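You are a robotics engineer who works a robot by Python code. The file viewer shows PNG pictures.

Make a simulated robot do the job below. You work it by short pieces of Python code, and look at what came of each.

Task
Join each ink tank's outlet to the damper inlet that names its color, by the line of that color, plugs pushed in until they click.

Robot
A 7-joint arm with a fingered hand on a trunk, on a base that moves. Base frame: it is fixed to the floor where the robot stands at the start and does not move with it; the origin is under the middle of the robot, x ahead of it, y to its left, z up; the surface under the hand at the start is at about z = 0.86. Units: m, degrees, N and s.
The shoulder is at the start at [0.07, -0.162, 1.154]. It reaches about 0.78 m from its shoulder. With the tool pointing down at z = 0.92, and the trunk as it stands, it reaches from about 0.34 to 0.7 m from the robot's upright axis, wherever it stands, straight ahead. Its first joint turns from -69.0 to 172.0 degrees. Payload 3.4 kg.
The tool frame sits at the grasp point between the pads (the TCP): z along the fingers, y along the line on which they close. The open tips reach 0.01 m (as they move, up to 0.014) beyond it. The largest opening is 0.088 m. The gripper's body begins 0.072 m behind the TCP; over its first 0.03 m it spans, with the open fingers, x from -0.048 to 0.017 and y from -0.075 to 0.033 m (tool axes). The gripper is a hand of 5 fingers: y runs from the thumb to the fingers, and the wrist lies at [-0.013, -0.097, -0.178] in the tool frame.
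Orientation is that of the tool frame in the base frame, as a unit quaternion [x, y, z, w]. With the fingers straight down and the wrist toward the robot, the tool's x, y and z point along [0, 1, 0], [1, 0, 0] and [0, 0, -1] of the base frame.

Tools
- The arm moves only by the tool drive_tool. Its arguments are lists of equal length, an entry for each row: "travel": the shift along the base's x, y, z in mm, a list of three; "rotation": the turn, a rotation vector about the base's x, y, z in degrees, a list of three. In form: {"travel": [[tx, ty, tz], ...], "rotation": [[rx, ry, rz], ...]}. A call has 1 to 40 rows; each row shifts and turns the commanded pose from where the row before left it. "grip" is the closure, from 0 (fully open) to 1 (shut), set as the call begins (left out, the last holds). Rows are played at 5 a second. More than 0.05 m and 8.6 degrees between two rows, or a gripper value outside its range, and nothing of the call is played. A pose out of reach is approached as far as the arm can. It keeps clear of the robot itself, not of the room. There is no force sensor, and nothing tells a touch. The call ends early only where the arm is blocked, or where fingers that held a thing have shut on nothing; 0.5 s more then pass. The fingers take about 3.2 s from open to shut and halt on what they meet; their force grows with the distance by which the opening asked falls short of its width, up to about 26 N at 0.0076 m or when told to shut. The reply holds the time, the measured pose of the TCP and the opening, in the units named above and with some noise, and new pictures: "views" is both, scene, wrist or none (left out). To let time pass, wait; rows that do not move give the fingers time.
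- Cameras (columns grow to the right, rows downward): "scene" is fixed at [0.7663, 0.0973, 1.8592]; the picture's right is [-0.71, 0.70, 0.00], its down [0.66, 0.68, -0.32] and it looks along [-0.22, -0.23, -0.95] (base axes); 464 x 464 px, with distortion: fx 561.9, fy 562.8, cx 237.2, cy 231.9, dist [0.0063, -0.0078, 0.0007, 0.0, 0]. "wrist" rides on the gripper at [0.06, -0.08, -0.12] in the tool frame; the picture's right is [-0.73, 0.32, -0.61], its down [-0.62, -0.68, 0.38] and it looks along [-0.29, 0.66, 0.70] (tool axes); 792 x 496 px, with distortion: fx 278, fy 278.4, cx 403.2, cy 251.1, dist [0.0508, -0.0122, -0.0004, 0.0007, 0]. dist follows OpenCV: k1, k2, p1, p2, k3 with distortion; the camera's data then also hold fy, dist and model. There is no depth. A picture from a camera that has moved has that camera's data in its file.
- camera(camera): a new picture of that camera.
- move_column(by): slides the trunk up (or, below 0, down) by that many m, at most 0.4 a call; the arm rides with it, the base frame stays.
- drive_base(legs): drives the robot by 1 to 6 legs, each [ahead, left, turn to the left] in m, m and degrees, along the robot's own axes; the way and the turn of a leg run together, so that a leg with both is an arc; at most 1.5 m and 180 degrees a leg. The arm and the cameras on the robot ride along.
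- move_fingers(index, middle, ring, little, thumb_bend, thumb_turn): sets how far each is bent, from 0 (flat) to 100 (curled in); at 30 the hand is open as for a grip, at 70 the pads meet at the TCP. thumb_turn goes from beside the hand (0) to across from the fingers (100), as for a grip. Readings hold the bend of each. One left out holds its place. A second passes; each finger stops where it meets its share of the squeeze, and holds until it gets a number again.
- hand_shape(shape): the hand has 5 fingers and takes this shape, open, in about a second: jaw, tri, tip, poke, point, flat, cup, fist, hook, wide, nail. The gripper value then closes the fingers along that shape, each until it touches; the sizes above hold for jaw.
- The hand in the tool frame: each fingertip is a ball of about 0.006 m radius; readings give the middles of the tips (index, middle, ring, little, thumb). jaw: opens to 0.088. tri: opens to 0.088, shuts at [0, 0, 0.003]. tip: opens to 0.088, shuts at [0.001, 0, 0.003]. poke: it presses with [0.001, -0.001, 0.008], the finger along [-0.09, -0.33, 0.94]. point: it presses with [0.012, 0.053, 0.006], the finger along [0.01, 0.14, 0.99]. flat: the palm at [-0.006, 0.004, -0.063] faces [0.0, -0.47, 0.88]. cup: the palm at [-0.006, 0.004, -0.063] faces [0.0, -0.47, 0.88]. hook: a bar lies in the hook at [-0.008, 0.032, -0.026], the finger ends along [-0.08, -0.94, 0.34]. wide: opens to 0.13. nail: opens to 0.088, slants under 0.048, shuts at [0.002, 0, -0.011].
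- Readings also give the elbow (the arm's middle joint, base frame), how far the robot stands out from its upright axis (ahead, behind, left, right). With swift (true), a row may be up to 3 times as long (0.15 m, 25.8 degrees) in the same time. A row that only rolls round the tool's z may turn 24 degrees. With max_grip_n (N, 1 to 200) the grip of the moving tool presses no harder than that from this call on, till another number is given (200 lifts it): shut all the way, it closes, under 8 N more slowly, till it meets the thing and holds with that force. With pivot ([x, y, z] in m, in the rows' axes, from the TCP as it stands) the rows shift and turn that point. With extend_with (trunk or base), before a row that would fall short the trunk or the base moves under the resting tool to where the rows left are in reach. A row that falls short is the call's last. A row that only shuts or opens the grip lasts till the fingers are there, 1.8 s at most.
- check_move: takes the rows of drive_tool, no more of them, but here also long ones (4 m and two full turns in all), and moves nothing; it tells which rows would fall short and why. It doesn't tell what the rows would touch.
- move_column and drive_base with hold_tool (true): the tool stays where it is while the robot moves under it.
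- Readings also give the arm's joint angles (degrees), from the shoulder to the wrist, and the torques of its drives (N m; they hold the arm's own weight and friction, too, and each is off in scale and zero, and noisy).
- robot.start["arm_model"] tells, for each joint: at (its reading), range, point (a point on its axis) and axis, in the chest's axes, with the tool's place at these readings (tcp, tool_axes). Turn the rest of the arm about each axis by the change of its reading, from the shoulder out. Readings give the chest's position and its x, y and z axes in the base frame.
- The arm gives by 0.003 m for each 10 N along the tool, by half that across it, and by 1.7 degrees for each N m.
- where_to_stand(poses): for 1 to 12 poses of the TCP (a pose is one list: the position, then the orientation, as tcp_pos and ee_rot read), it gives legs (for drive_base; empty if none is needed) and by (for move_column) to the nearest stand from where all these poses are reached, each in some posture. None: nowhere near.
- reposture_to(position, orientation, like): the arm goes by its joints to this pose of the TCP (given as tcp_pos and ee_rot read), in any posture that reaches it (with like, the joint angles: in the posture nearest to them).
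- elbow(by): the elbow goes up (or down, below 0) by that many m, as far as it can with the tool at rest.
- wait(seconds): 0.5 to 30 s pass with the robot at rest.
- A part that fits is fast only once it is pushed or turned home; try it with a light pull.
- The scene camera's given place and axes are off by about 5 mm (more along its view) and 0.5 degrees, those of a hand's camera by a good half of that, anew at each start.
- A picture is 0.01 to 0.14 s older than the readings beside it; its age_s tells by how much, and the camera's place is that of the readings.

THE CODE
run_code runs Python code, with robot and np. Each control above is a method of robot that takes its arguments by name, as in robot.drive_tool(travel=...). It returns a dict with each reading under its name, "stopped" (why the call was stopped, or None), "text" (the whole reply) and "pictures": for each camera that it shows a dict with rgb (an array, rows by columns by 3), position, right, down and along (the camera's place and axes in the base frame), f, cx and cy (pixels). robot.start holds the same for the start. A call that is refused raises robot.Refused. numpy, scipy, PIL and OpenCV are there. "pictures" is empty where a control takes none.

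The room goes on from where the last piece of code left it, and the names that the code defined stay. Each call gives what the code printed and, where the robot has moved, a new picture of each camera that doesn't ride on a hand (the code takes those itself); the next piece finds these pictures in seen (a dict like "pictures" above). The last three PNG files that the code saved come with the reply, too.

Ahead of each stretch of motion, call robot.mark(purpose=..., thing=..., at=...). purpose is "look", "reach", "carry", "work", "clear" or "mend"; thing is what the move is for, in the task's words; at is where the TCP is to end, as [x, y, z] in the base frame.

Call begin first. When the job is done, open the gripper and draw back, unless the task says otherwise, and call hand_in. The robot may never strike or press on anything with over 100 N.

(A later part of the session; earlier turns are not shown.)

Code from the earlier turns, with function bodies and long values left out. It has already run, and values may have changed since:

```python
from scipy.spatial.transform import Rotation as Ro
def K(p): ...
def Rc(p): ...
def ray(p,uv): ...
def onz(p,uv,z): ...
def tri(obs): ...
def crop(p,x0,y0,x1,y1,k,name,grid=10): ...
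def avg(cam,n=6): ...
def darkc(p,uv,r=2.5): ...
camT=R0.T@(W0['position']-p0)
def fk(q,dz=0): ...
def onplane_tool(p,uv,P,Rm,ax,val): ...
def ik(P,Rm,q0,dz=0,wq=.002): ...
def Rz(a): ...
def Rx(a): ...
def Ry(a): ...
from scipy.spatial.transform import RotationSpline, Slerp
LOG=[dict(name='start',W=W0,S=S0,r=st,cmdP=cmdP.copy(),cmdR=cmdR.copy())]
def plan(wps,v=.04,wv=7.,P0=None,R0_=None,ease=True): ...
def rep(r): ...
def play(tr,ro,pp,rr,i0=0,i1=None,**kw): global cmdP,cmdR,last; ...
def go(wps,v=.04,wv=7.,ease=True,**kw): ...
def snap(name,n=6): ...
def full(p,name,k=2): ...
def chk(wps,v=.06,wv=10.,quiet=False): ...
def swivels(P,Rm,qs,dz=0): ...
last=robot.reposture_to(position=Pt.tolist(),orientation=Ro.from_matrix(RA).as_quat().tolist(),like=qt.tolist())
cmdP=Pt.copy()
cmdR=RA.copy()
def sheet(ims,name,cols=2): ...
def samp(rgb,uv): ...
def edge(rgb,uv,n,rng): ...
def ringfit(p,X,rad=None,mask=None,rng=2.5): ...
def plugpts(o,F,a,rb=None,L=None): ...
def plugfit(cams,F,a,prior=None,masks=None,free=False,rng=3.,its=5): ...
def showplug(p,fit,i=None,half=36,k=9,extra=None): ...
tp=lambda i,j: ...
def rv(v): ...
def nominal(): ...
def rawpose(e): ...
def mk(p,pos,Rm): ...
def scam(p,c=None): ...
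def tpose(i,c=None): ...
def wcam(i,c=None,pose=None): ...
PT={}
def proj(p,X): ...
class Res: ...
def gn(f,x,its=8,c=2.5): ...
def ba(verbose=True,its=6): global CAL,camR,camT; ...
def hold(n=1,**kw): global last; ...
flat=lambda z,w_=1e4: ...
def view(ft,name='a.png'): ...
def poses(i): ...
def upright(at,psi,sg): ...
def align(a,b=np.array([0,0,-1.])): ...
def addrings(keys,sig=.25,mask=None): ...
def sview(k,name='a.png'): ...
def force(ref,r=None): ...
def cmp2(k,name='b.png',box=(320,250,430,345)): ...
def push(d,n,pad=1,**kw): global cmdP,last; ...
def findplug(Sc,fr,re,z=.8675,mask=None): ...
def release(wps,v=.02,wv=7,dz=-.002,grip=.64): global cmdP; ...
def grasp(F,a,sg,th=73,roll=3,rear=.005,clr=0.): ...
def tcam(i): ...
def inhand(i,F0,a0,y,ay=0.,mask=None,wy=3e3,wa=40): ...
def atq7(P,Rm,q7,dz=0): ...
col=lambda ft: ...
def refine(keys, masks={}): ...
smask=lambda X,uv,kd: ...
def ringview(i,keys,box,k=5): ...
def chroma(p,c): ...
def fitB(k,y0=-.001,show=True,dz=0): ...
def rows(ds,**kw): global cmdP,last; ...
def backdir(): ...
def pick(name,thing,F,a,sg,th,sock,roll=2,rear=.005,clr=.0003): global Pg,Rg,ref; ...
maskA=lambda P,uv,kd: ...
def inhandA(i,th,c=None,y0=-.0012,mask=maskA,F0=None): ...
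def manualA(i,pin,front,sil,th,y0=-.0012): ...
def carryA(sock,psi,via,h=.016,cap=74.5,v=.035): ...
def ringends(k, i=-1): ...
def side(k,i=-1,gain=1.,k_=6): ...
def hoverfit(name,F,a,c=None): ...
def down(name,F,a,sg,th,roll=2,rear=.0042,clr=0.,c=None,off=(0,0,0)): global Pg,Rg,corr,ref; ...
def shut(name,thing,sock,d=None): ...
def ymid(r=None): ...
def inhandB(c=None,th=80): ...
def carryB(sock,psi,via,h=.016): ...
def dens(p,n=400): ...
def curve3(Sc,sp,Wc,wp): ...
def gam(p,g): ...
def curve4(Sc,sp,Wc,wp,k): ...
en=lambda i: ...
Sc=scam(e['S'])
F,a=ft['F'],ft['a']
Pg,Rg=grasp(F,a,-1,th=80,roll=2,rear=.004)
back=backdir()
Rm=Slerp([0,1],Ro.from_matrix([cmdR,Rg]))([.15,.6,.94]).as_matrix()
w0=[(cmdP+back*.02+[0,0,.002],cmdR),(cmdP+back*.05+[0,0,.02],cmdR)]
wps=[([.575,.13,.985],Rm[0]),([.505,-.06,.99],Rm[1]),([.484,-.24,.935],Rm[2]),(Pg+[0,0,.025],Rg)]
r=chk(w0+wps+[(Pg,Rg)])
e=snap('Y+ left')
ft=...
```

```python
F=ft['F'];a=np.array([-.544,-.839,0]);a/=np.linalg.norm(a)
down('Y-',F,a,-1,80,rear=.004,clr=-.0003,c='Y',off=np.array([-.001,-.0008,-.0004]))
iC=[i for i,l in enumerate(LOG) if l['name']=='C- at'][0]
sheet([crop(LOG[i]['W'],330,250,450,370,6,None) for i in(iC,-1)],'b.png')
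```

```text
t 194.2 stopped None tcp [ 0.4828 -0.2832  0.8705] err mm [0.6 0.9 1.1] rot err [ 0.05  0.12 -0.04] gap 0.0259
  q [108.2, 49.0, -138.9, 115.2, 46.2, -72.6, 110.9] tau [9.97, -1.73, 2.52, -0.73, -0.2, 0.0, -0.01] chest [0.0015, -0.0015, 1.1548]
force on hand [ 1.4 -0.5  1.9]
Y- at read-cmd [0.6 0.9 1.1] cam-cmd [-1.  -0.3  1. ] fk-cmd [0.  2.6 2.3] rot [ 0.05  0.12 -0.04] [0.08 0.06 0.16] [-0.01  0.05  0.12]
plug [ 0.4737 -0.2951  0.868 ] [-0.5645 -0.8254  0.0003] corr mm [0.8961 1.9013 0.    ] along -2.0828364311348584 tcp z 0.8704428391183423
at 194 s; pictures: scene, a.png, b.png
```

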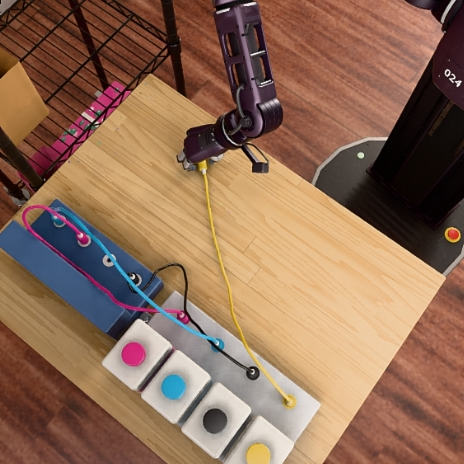

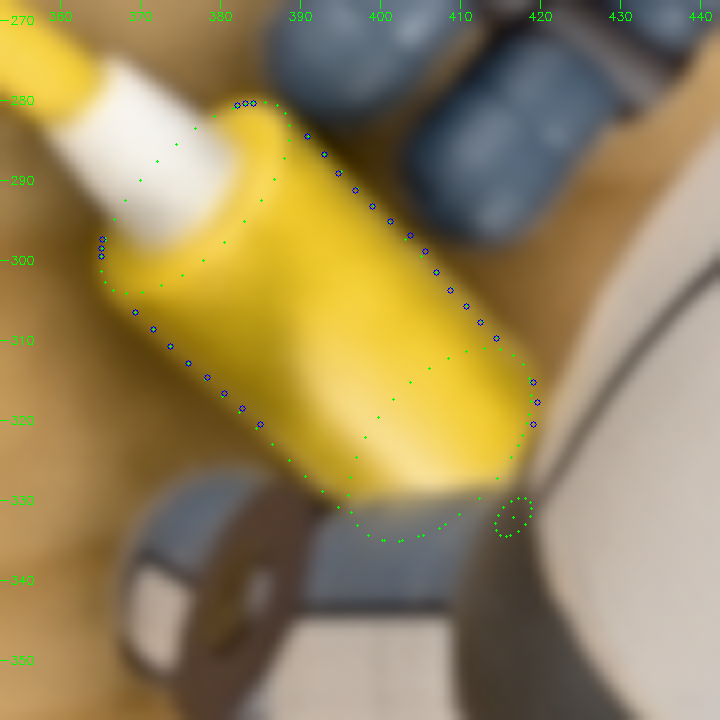

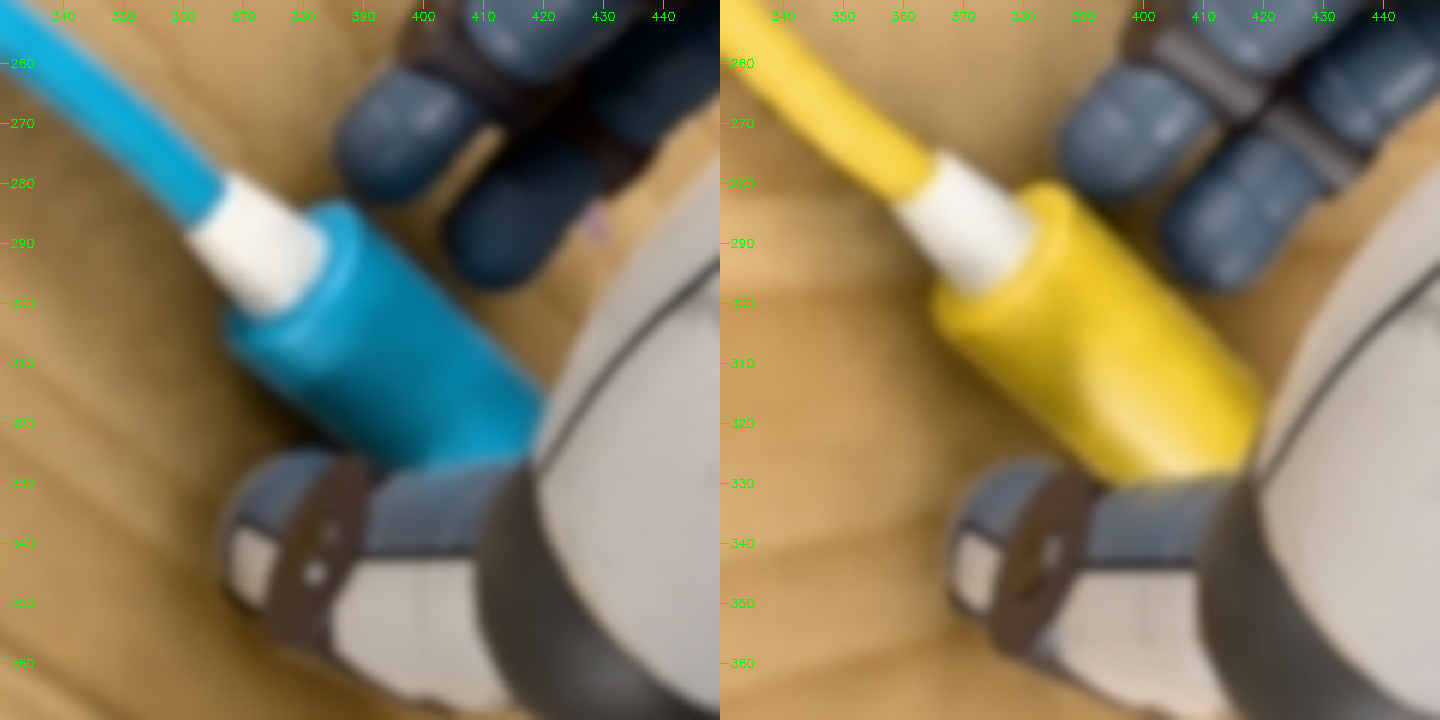

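```python
shut('Y-','yellow line plug to the YELLOW damper inlet','dY',d=[.0009,.0017,0])
if LOG[-1]['name'].endswith('lift'): Ft,at=inhandB('Y')
full(LOG[-1]['W'],'c.png')
```

```text
t 195.5 stopped None tcp [ 0.4823 -0.2835  0.872 ] err mm [-0.8 -1.1  2.6] rot err [ 0.16 -0.07  0.07] gap 0.0132
  q [108.2, 48.9, -138.9, 115.1, 46.2, -72.7, 111.0] tau [9.33, -3.06, 2.67, -0.25, -0.31, 0.03, 0.06] chest [0.0017, -0.0019, 1.1547]
force on hand [ 1.  -1.1  2.1]
   [[0.0071, 0.011, 0.0028], [-0.0074, 0.0093, 0.0027], [0.0, -0.0148, 0.0022]] [0.2839, -0.3826, 1.2016]
tips [0.8681 0.8706 0.869 ]
Y- shut read-cmd [-0.8 -1.1  2.6] cam-cmd [-0.6 -2.7  1.9] fk-cmd [-0.1  0.3  2.3] rot [ 0.16 -0.07  0.07] [ 0.09 -0.12 -0.  ] [-0.1  -0.04  0.01]
t 196.6 stopped None tcp [ 0.4817 -0.2833  0.8938] err mm [-1.4 -0.9  0.4] rot err [ 0.01 -0.03  0.07] gap 0.011
  q [111.6, 50.2, -137.8, 116.9, 49.1, -74.4, 108.2] tau [10.14, -3.29, 3.31, -1.43, -0.59, -0.21, 0.06] chest [0.0018, -0.0019, 1.1547]
[[0.0069, 0.0094, 0.0025], [-0.0074, 0.0093, 0.0027], [-0.021, -0.0062, -0.0527], [-0.0306, -0.0057, -0.0579], [0.0002, -0.0132, 0.0019]] [66.0, 67.0, 100.0, 100.0, 64.0, 100.0]
[-0.0133 -0.0027  0.0049] [-0.9785 -0.0412  0.202 ] 0.4289857201012566
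at 197 s; pictures: scene, b.png, a.png, c.png
```

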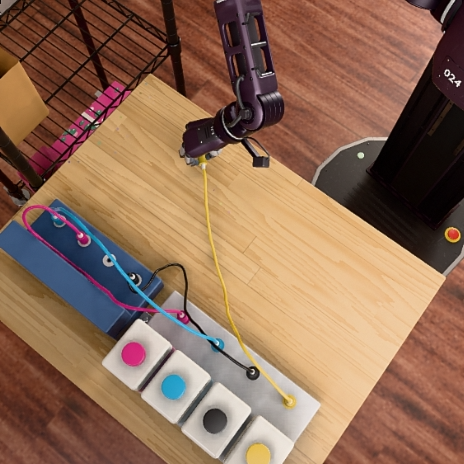

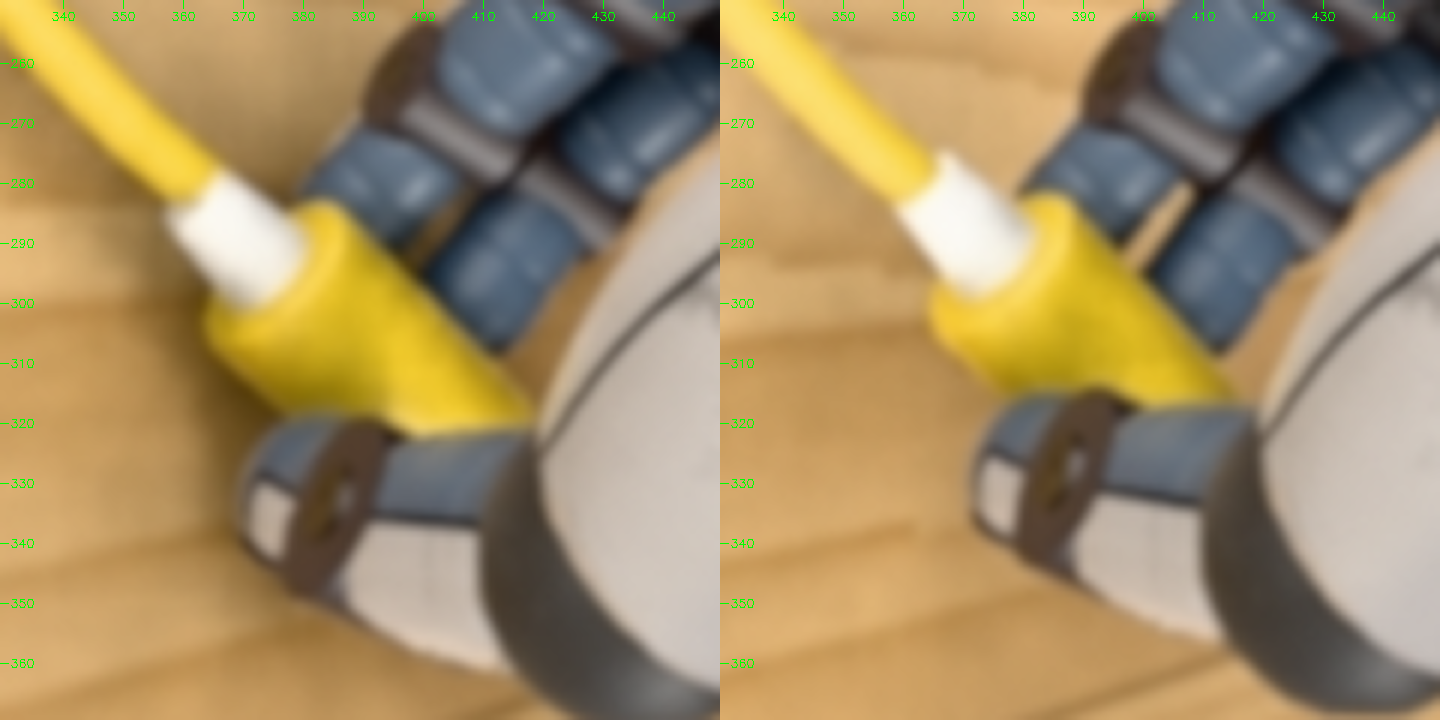

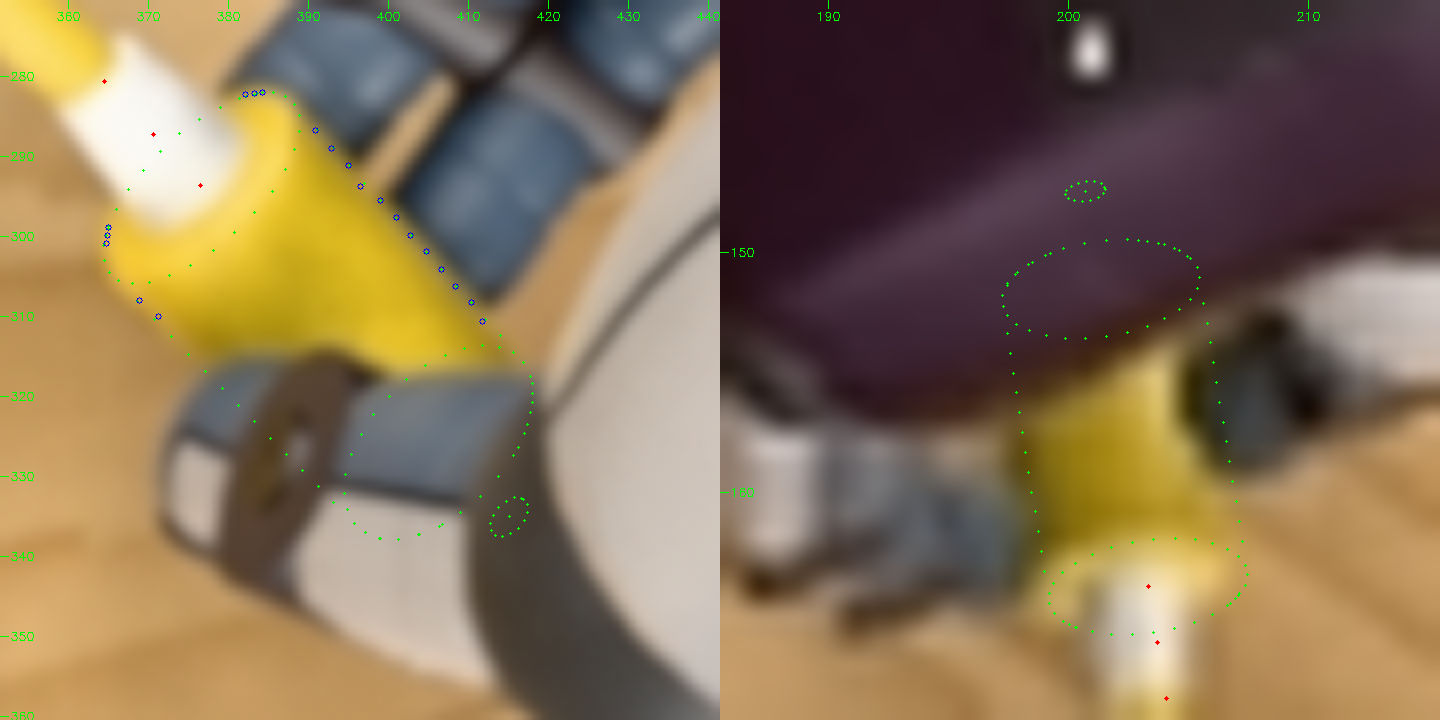

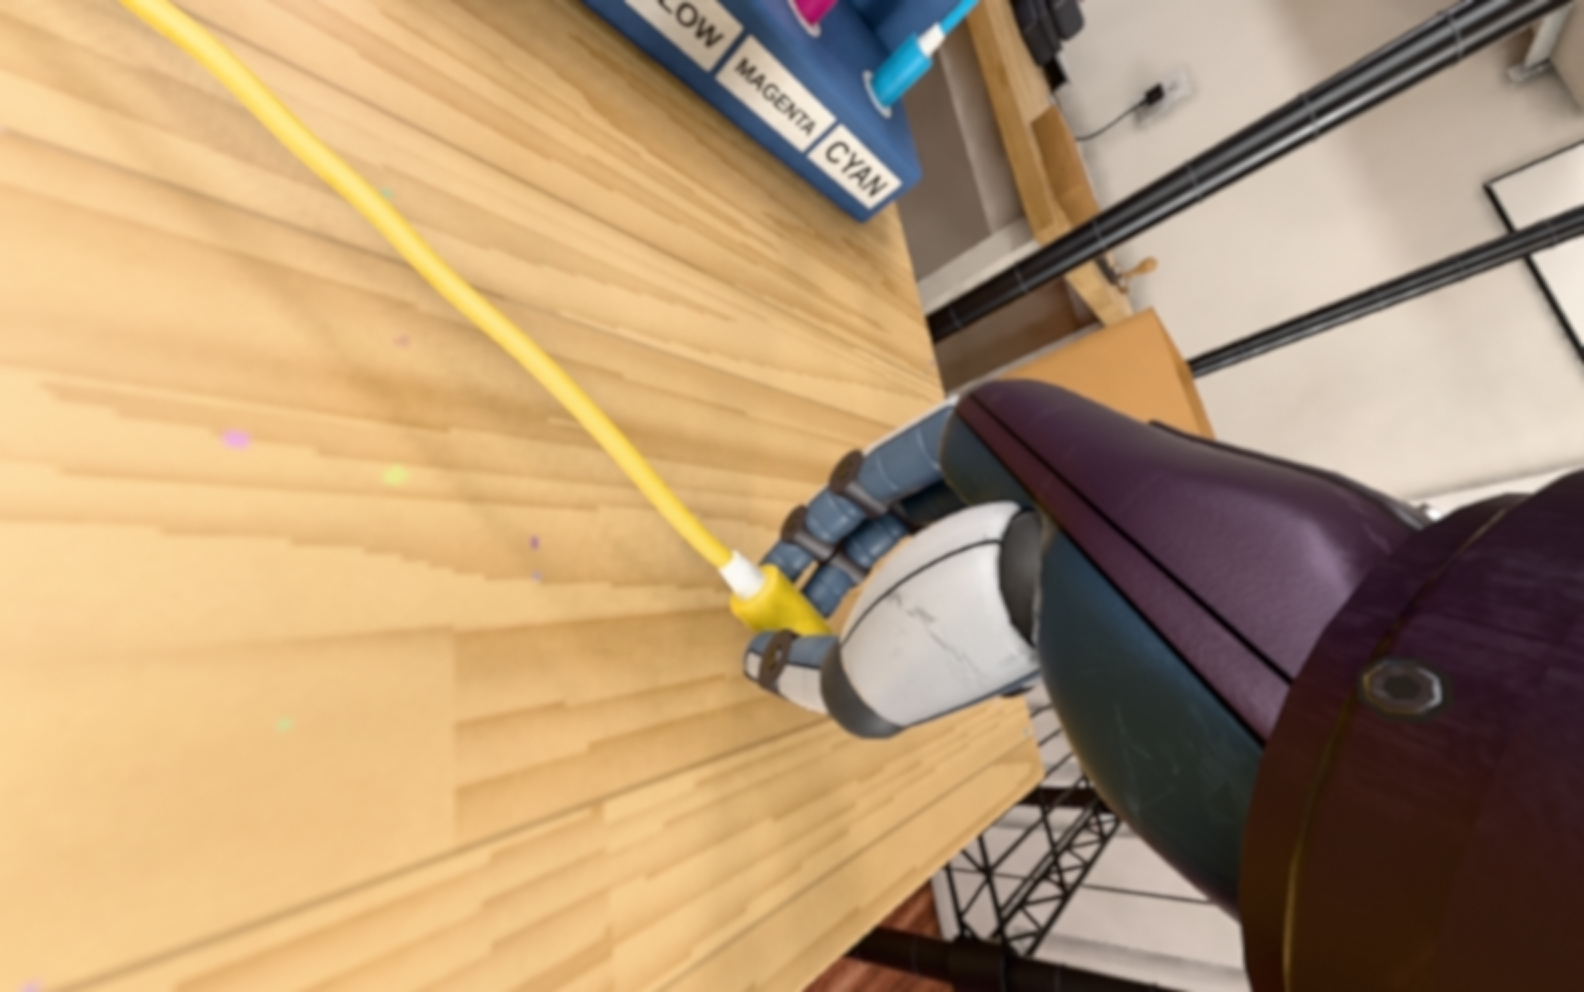

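```python
Ft=np.array([-.0138,-.0022,.0057])
wps=carryB('dY',-79,[([.54,-.266,.94],.22),([.68,-.255,.962],.88)])
if wps:
    go(wps,v=.03,wv=7);print(last['elbow'],last['fingertips'])
    e=snap('Y- hover2');full(e['W'],'b.png');sview('dY','c.png');F2,a2=fitB('dY',y0=ymid())
```

```text
11 every row is in reach
(array([ 43.,  19., -35.,  56., -44., -43., 165.]), array([ 0.291 , -0.2435,  0.9529]), np.float64(0.0))
t 201.1 stopped None tcp [ 0.7369 -0.2488  0.9469] err mm [-0.8  0.4  2.9] rot err [0.11 0.32 0.07] gap 0.0109
  q [55.6, 30.1, -63.4, 66.0, -23.5, -56.7, 171.9] tau [14.45, 2.26, 3.21, 2.07, -0.81, 0.01, -0.01] chest [0.0011, -0.0018, 1.1525]
[0.3098, -0.2944, 1.0051] [[0.0069, 0.0094, 0.0025], [-0.0074, 0.0093, 0.0027], [-0.0209, -0.0045, -0.0542], [-0.0312, -0.0044, -0.0586], [0.0002, -0.0132, 0.0019]]
apex-socket mm [-0.5  0.8 17.4] axis [-0.006  0.003 -1.   ] tool-cmd [-0.3 -0.2  2.1]
in hand [-0.0138 -0.0012  0.006 ] [-0.9836 -0.0095  0.1803] apex [-0.2 -0.4 17.4] axis [-0.021 -0.033 -0.999] tool-cmd [-0.3 -0.2  2.1]
at 201 s; pictures: scene, b.png, c.png, a.png
```

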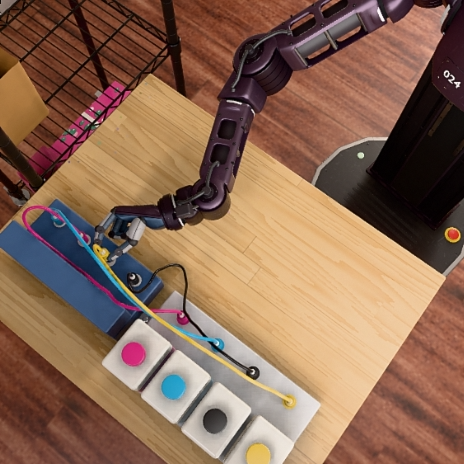

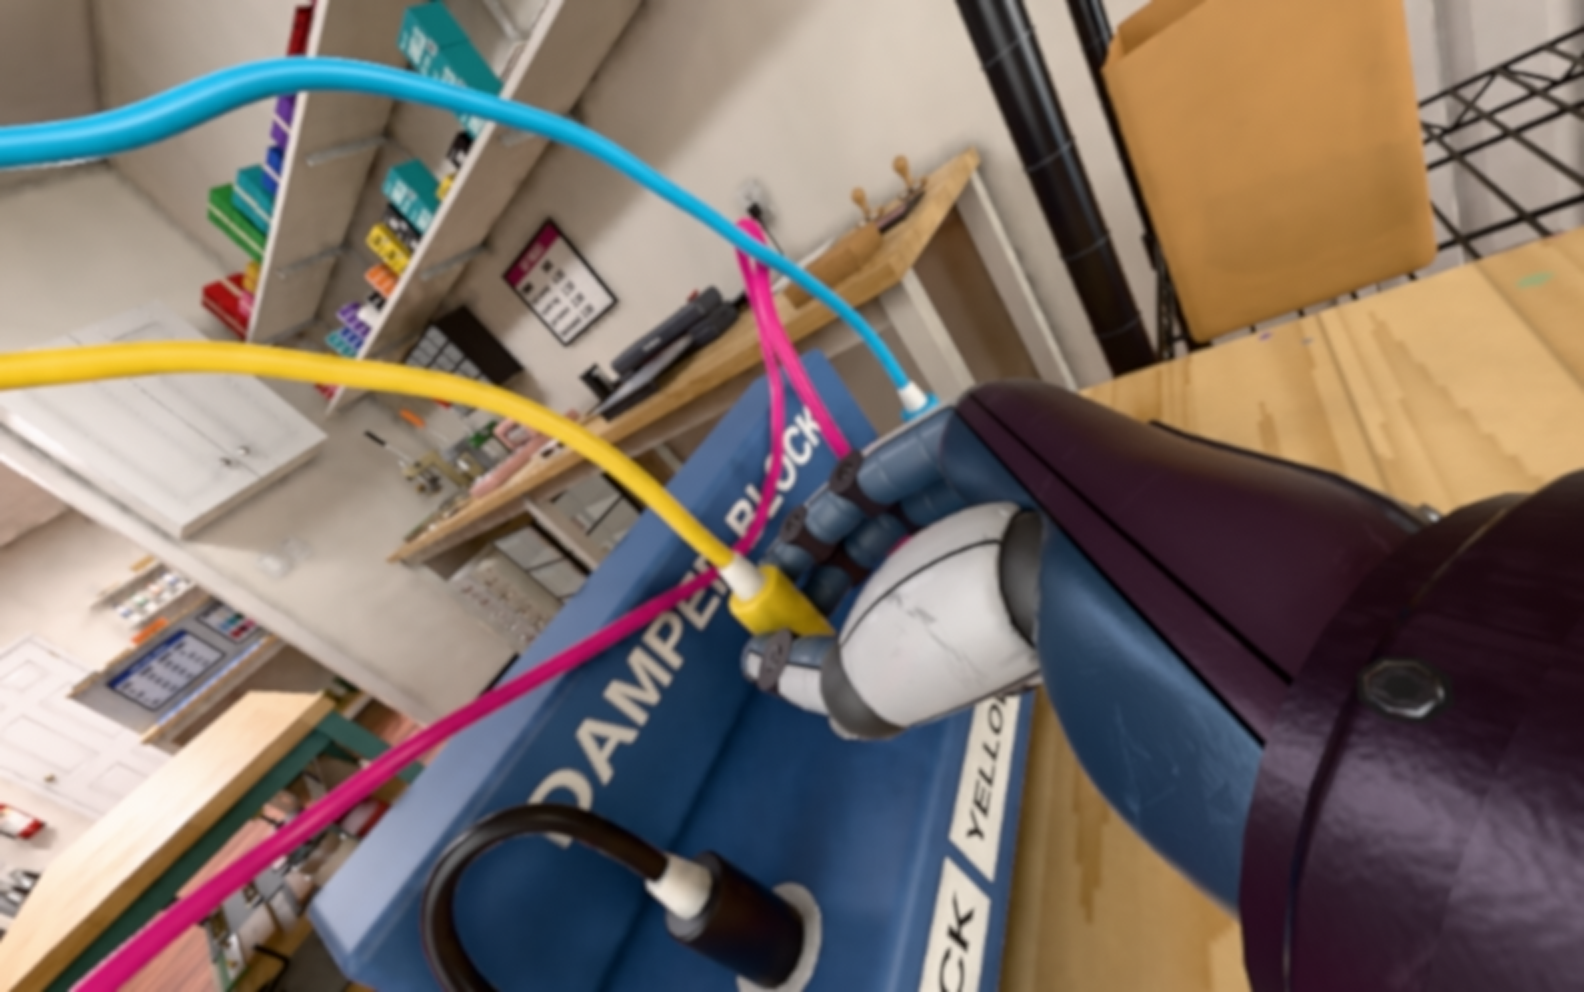

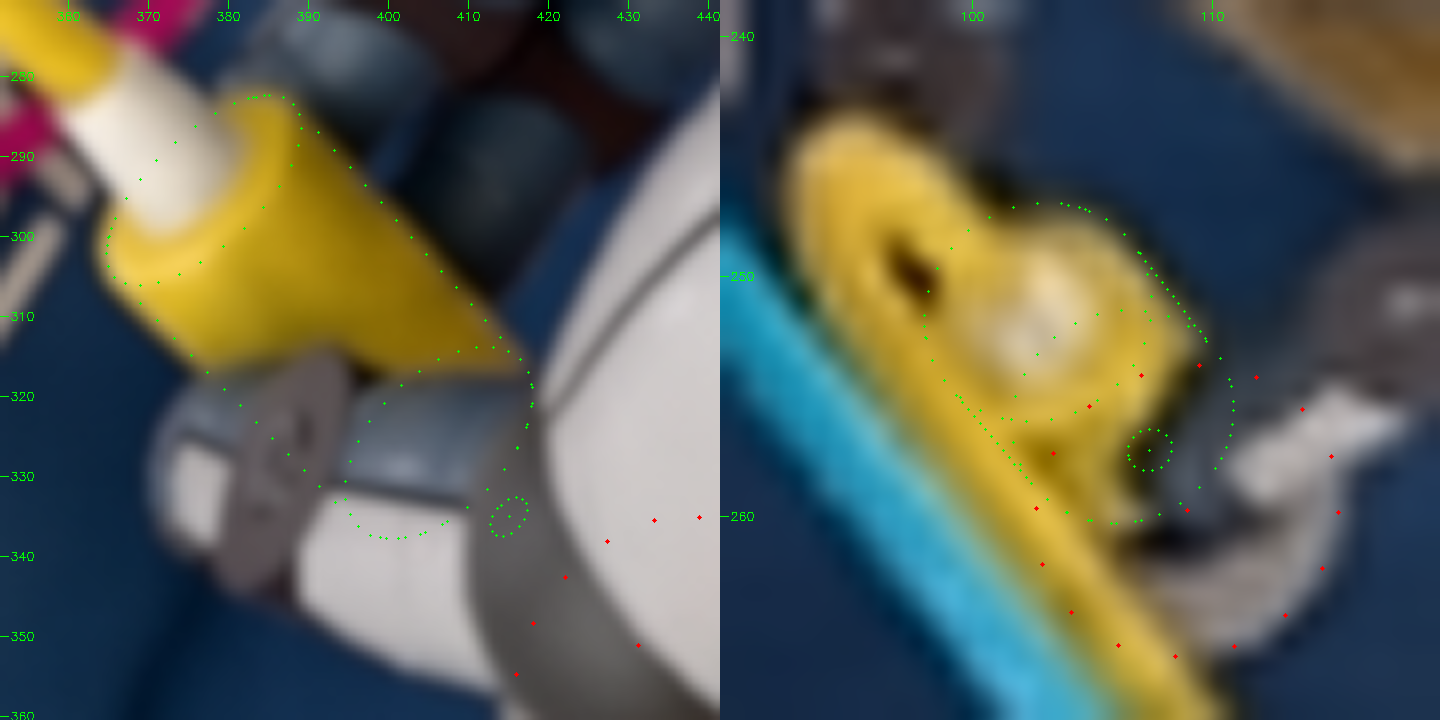

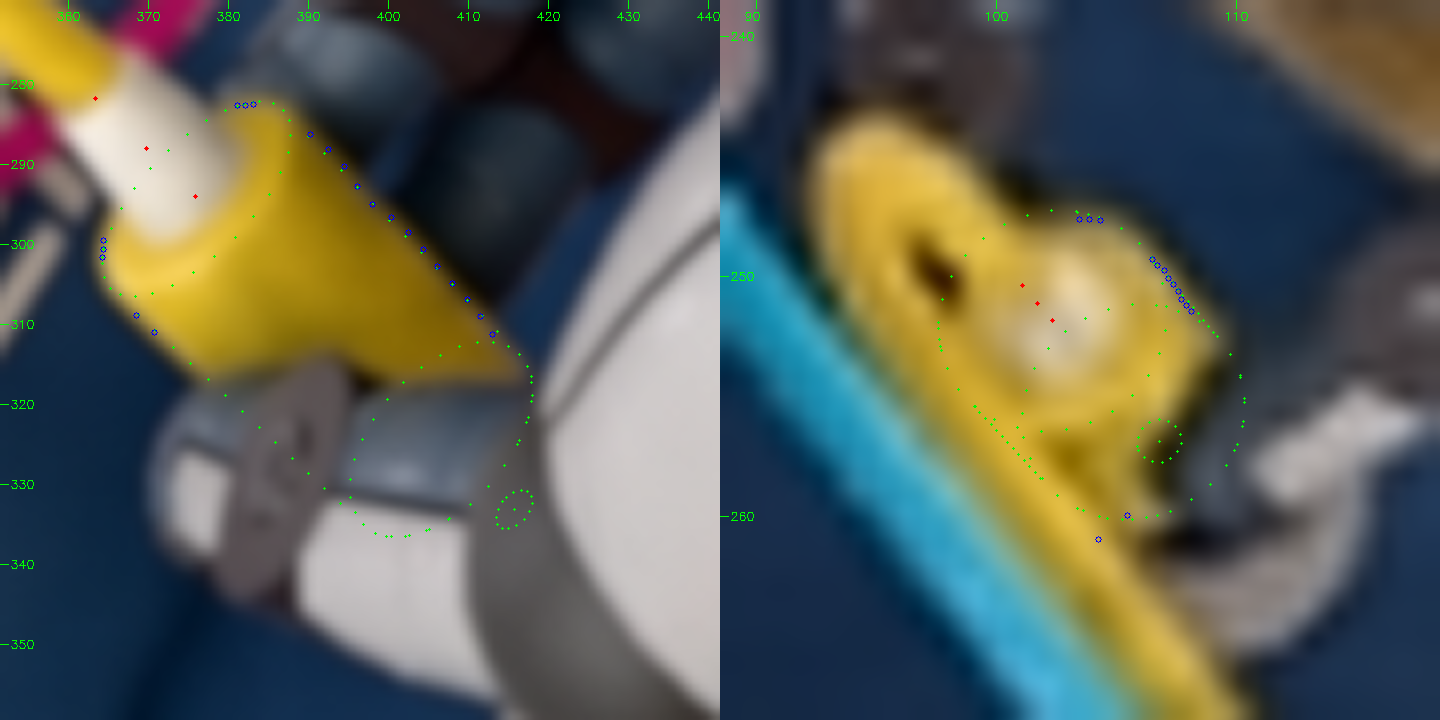

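```python
Ft,at=F2,a2;ref=last
rows([[0,0,-3.4],[0,.1,-4.6],[0,.1,-4],[0,0,-2.5],[0,0,0]])
e=snap('Y- near');sview('dY','c.png');F2,a2=fitB('dY',y0=ymid());sheet([side('dK',-1,1.5,4),side('dY',-2,1.2,4),side('dY',-1,1.2,4)],'b.png',3)
```

```text
t 202.5 stopped None tcp [ 0.7385 -0.2478  0.9308] err mm [0.8 1.2 1.3] rot err [0.11 0.32 0.07] gap 0.0109
  q [51.1, 27.0, -55.2, 63.2, -29.2, -53.3, 169.4] tau [13.65, 2.18, 2.74, 2.55, -0.88, 0.05, 0.05] chest [0.0011, -0.0017, 1.1527]
force on hand [ 4.2 -1.2 -0.6]
   [[0.0069, 0.0094, 0.0025], [-0.0074, 0.0093, 0.0027], [0.0002, -0.0132, 0.0019]] [0.3017, -0.2789, 0.9847]
apex-socket mm [0.9 0.5 2.4] axis [-0.021 -0.034 -0.999] tool-cmd [0.8 0.5 1.6]
in hand [-0.0135 -0.0011  0.0063] [-0.9755  0.0087  0.2198] apex [1.7 0.4 2.6] axis [ 0.022 -0.044 -0.999] tool-cmd [0.8 0.5 1.6]
at 203 s; pictures: scene, c.png, a.png, b.png
```

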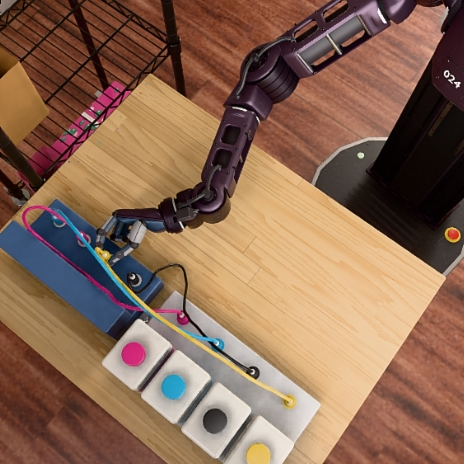

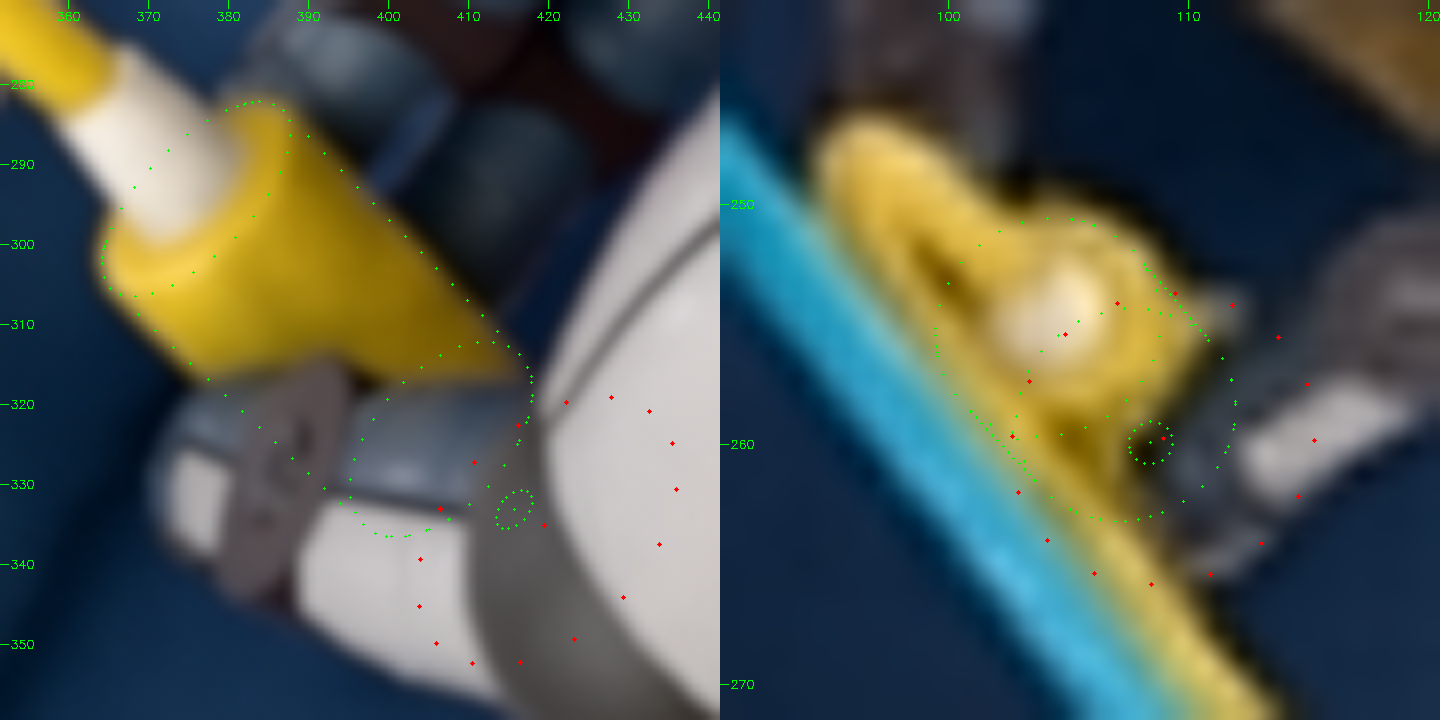

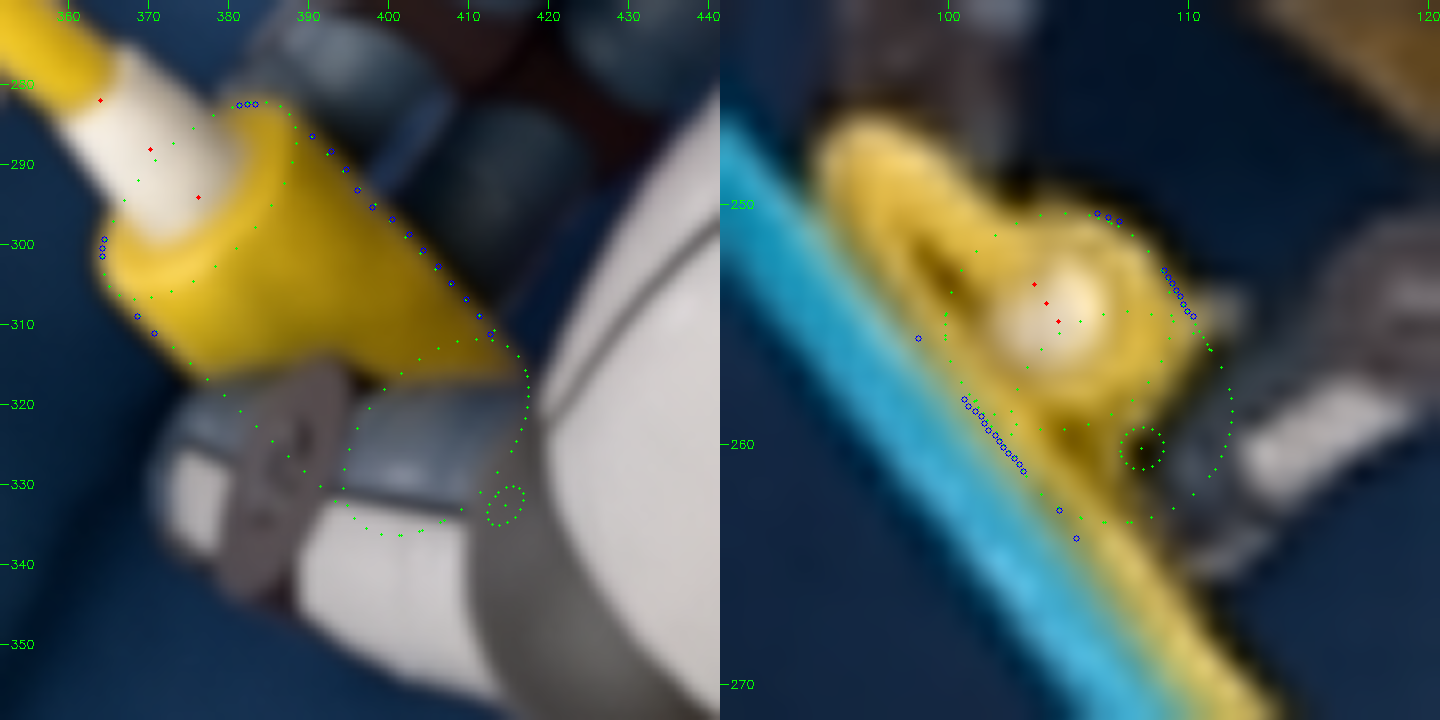

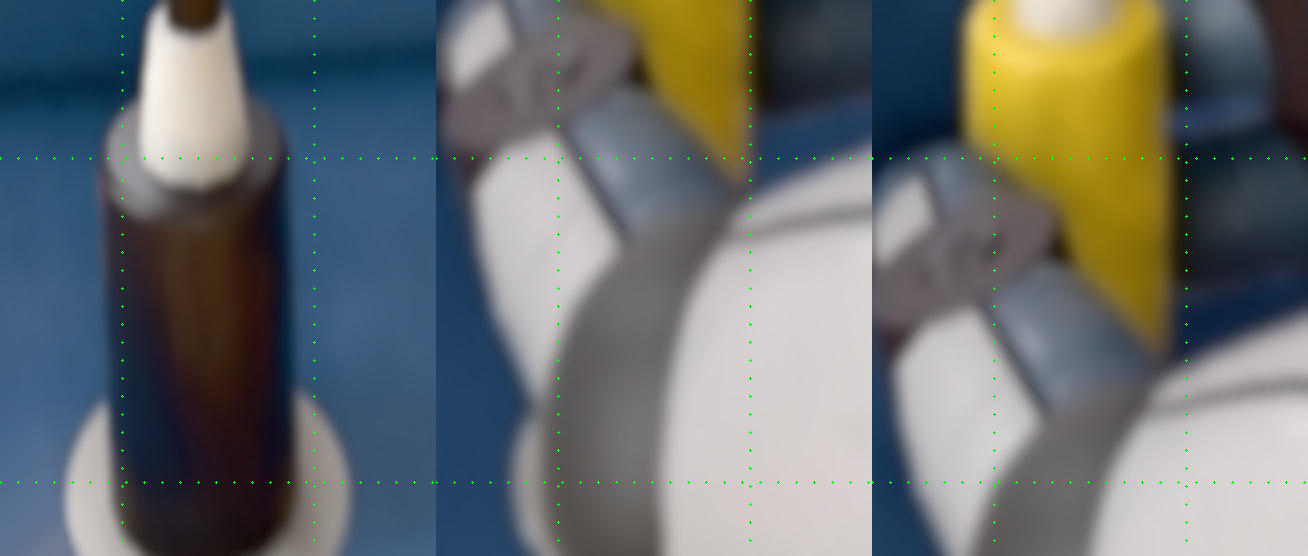

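```python
Ft=np.array([-.0137,-.0013,.006]);at=np.array([-.98,-.01,.2]);at/=np.linalg.norm(at)
robot.mark(purpose='work',thing='push yellow plug into the YELLOW damper inlet',at=[.737,-.249,.918])
ref=last
rows([[-.8,-.3,-.9],[-.3,-.1,-2],[0,.1,-2.6],[0,.2,-2.8],[0,0,0]])
e=snap('Y- in');sview('dY','c.png');F2,a2=fitB('dY',y0=ymid(),dz=.001,show=False);sheet([side('dK',-1,1.5,4),side('dY',-2,1.2,4),side('dY',-1,1.2,4)],'b.png',3)
```

```text
t 203.8 stopped None tcp [ 0.7372 -0.2483  0.9261] err mm [0.6 0.8 4.9] rot err [ 0.08 -0.16  0.17] gap 0.0105
  q [47.3, 24.3, -47.0, 62.2, -34.4, -50.3, 166.5] tau [9.35, 1.07, 1.71, 1.41, 0.1, 0.31, -0.11] chest [-0.0004, -0.0019, 1.1523]
force on hand [-3.1 -0.8  6.6]
   [[0.0077, 0.0099, 0.0026], [-0.0074, 0.0093, 0.0027], [0.0002, -0.0132, 0.0019]] [0.2982, -0.2692, 0.9693]
apex-socket mm [-0.4  0.1 -3. ] axis [ 0.007 -0.03  -1.   ] tool-cmd [0.2 0.1 4.4]
in hand [-0.012  -0.0016  0.0053] [-0.9621  0.0326  0.2709] apex [-0.   0.2 -1.2] axis [ 0.087 -0.057 -0.995] tool-cmd [0.2 0.1 4.4]
at 204 s; pictures: scene, c.png, b.png
```

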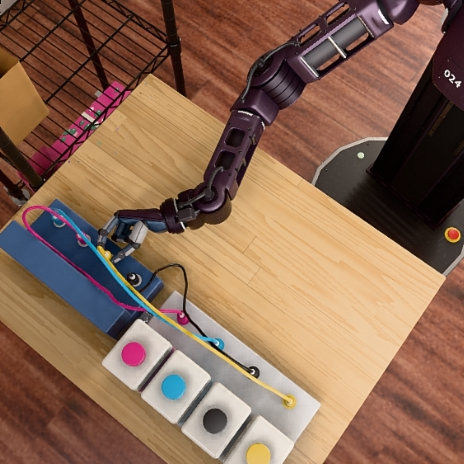

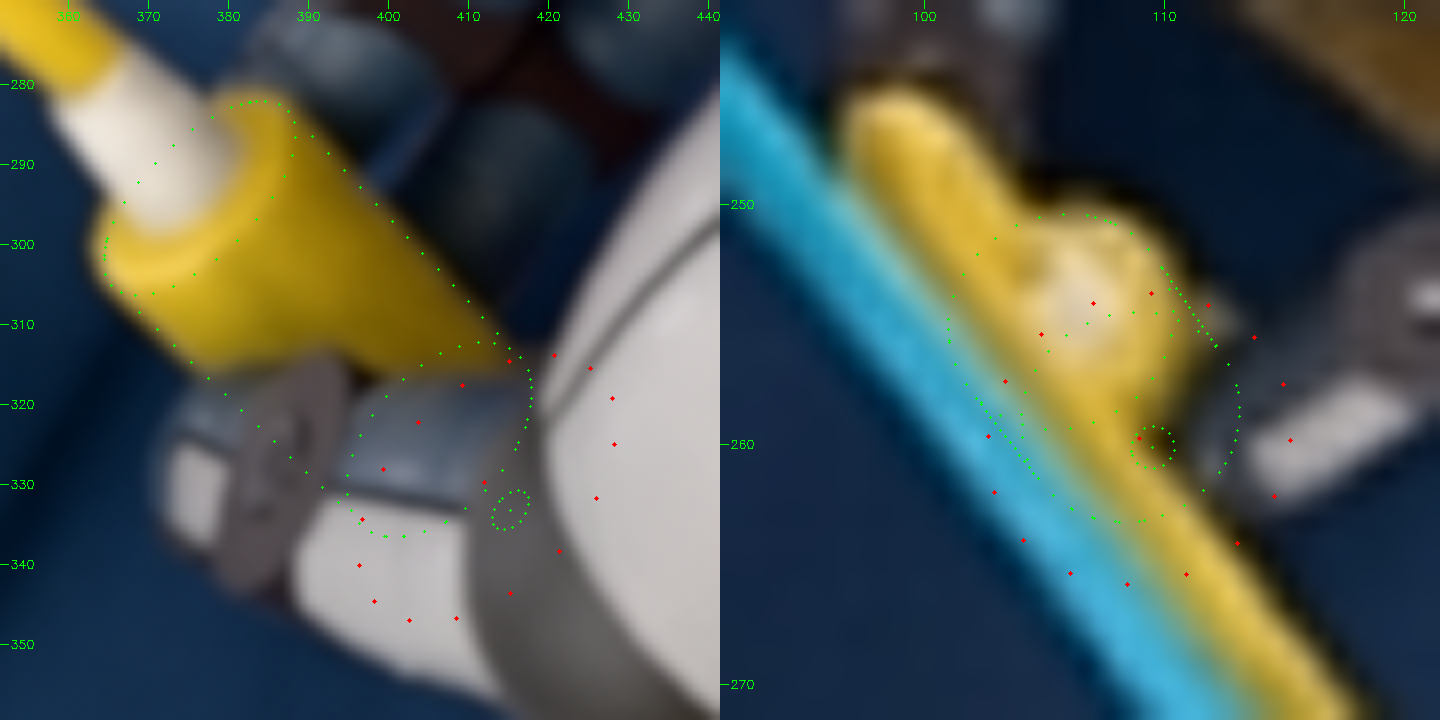

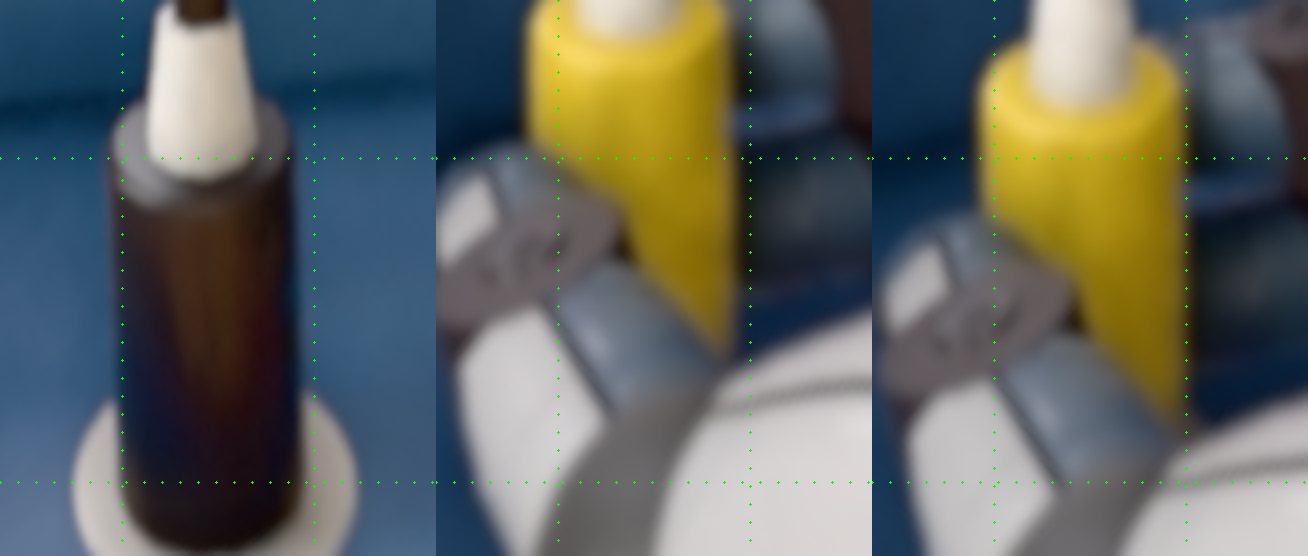

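```python
rows([[.3,0,-2.1],[.3,.1,-2.1]]+[[.3,.27,-2.1]]*5+[[0,0,0]],max_grip_n=22)
e=snap('Y- p1');sview('dY','c.png');F2,a2=fitB('dY',y0=ymid(),dz=.004,show=False);sheet([side('dK',-1,1.5,4),side('dY',-2,1.2,4),side('dY',-1,1.2,4)],'b.png',3);print(cmdP)
P,Rm=tpose(-1);print([((P+Rm@np.array(t)-PT['dY'])*1000).round(1) for t in last['fingertips']])
```

```text
t 205.6 stopped None tcp [ 0.7366 -0.2489  0.922 ] err mm [-2.1 -1.3 15.5] rot err [-0.42 -1.11  0.01] gap 0.0099
  q [43.2, 18.0, -32.6, 58.5, -44.6, -43.5, 161.7] tau [-3.05, -2.22, -1.17, -4.01, 3.09, 0.01, -0.42] chest [-0.0034, -0.0009, 1.1528]
force on hand [-5.  -3.2 26.3]
   [[0.0059, 0.0113, 0.0025], [-0.0107, 0.0096, 0.0028], [-0.0006, -0.0118, 0.0013]] [0.2914, -0.2423, 0.9514]
apex-socket mm [ 0.9 -1.1 -6.8] axis [ 0.024 -0.039 -0.999] tool-cmd [-1.1 -2.4 15.3]
in hand [-0.014  -0.0011  0.0057] [-0.9731 -0.0104  0.2303] apex [ 0.9 -1.3 -7. ] axis [ 0.055 -0.032 -0.998] tool-cmd [-1.1 -2.4 15.3]
[ 0.7387 -0.2476  0.9065]
[array([  3. , -12. ,  22.8]), array([  0.2, -11.7,   6.3]), array([-60.7, -10. ,   6.5]), array([-65.3, -10.7,  -3.3]), array([-3.6,  9.8, 15.4])]
at 206 s; pictures: scene, c.png, b.png
```

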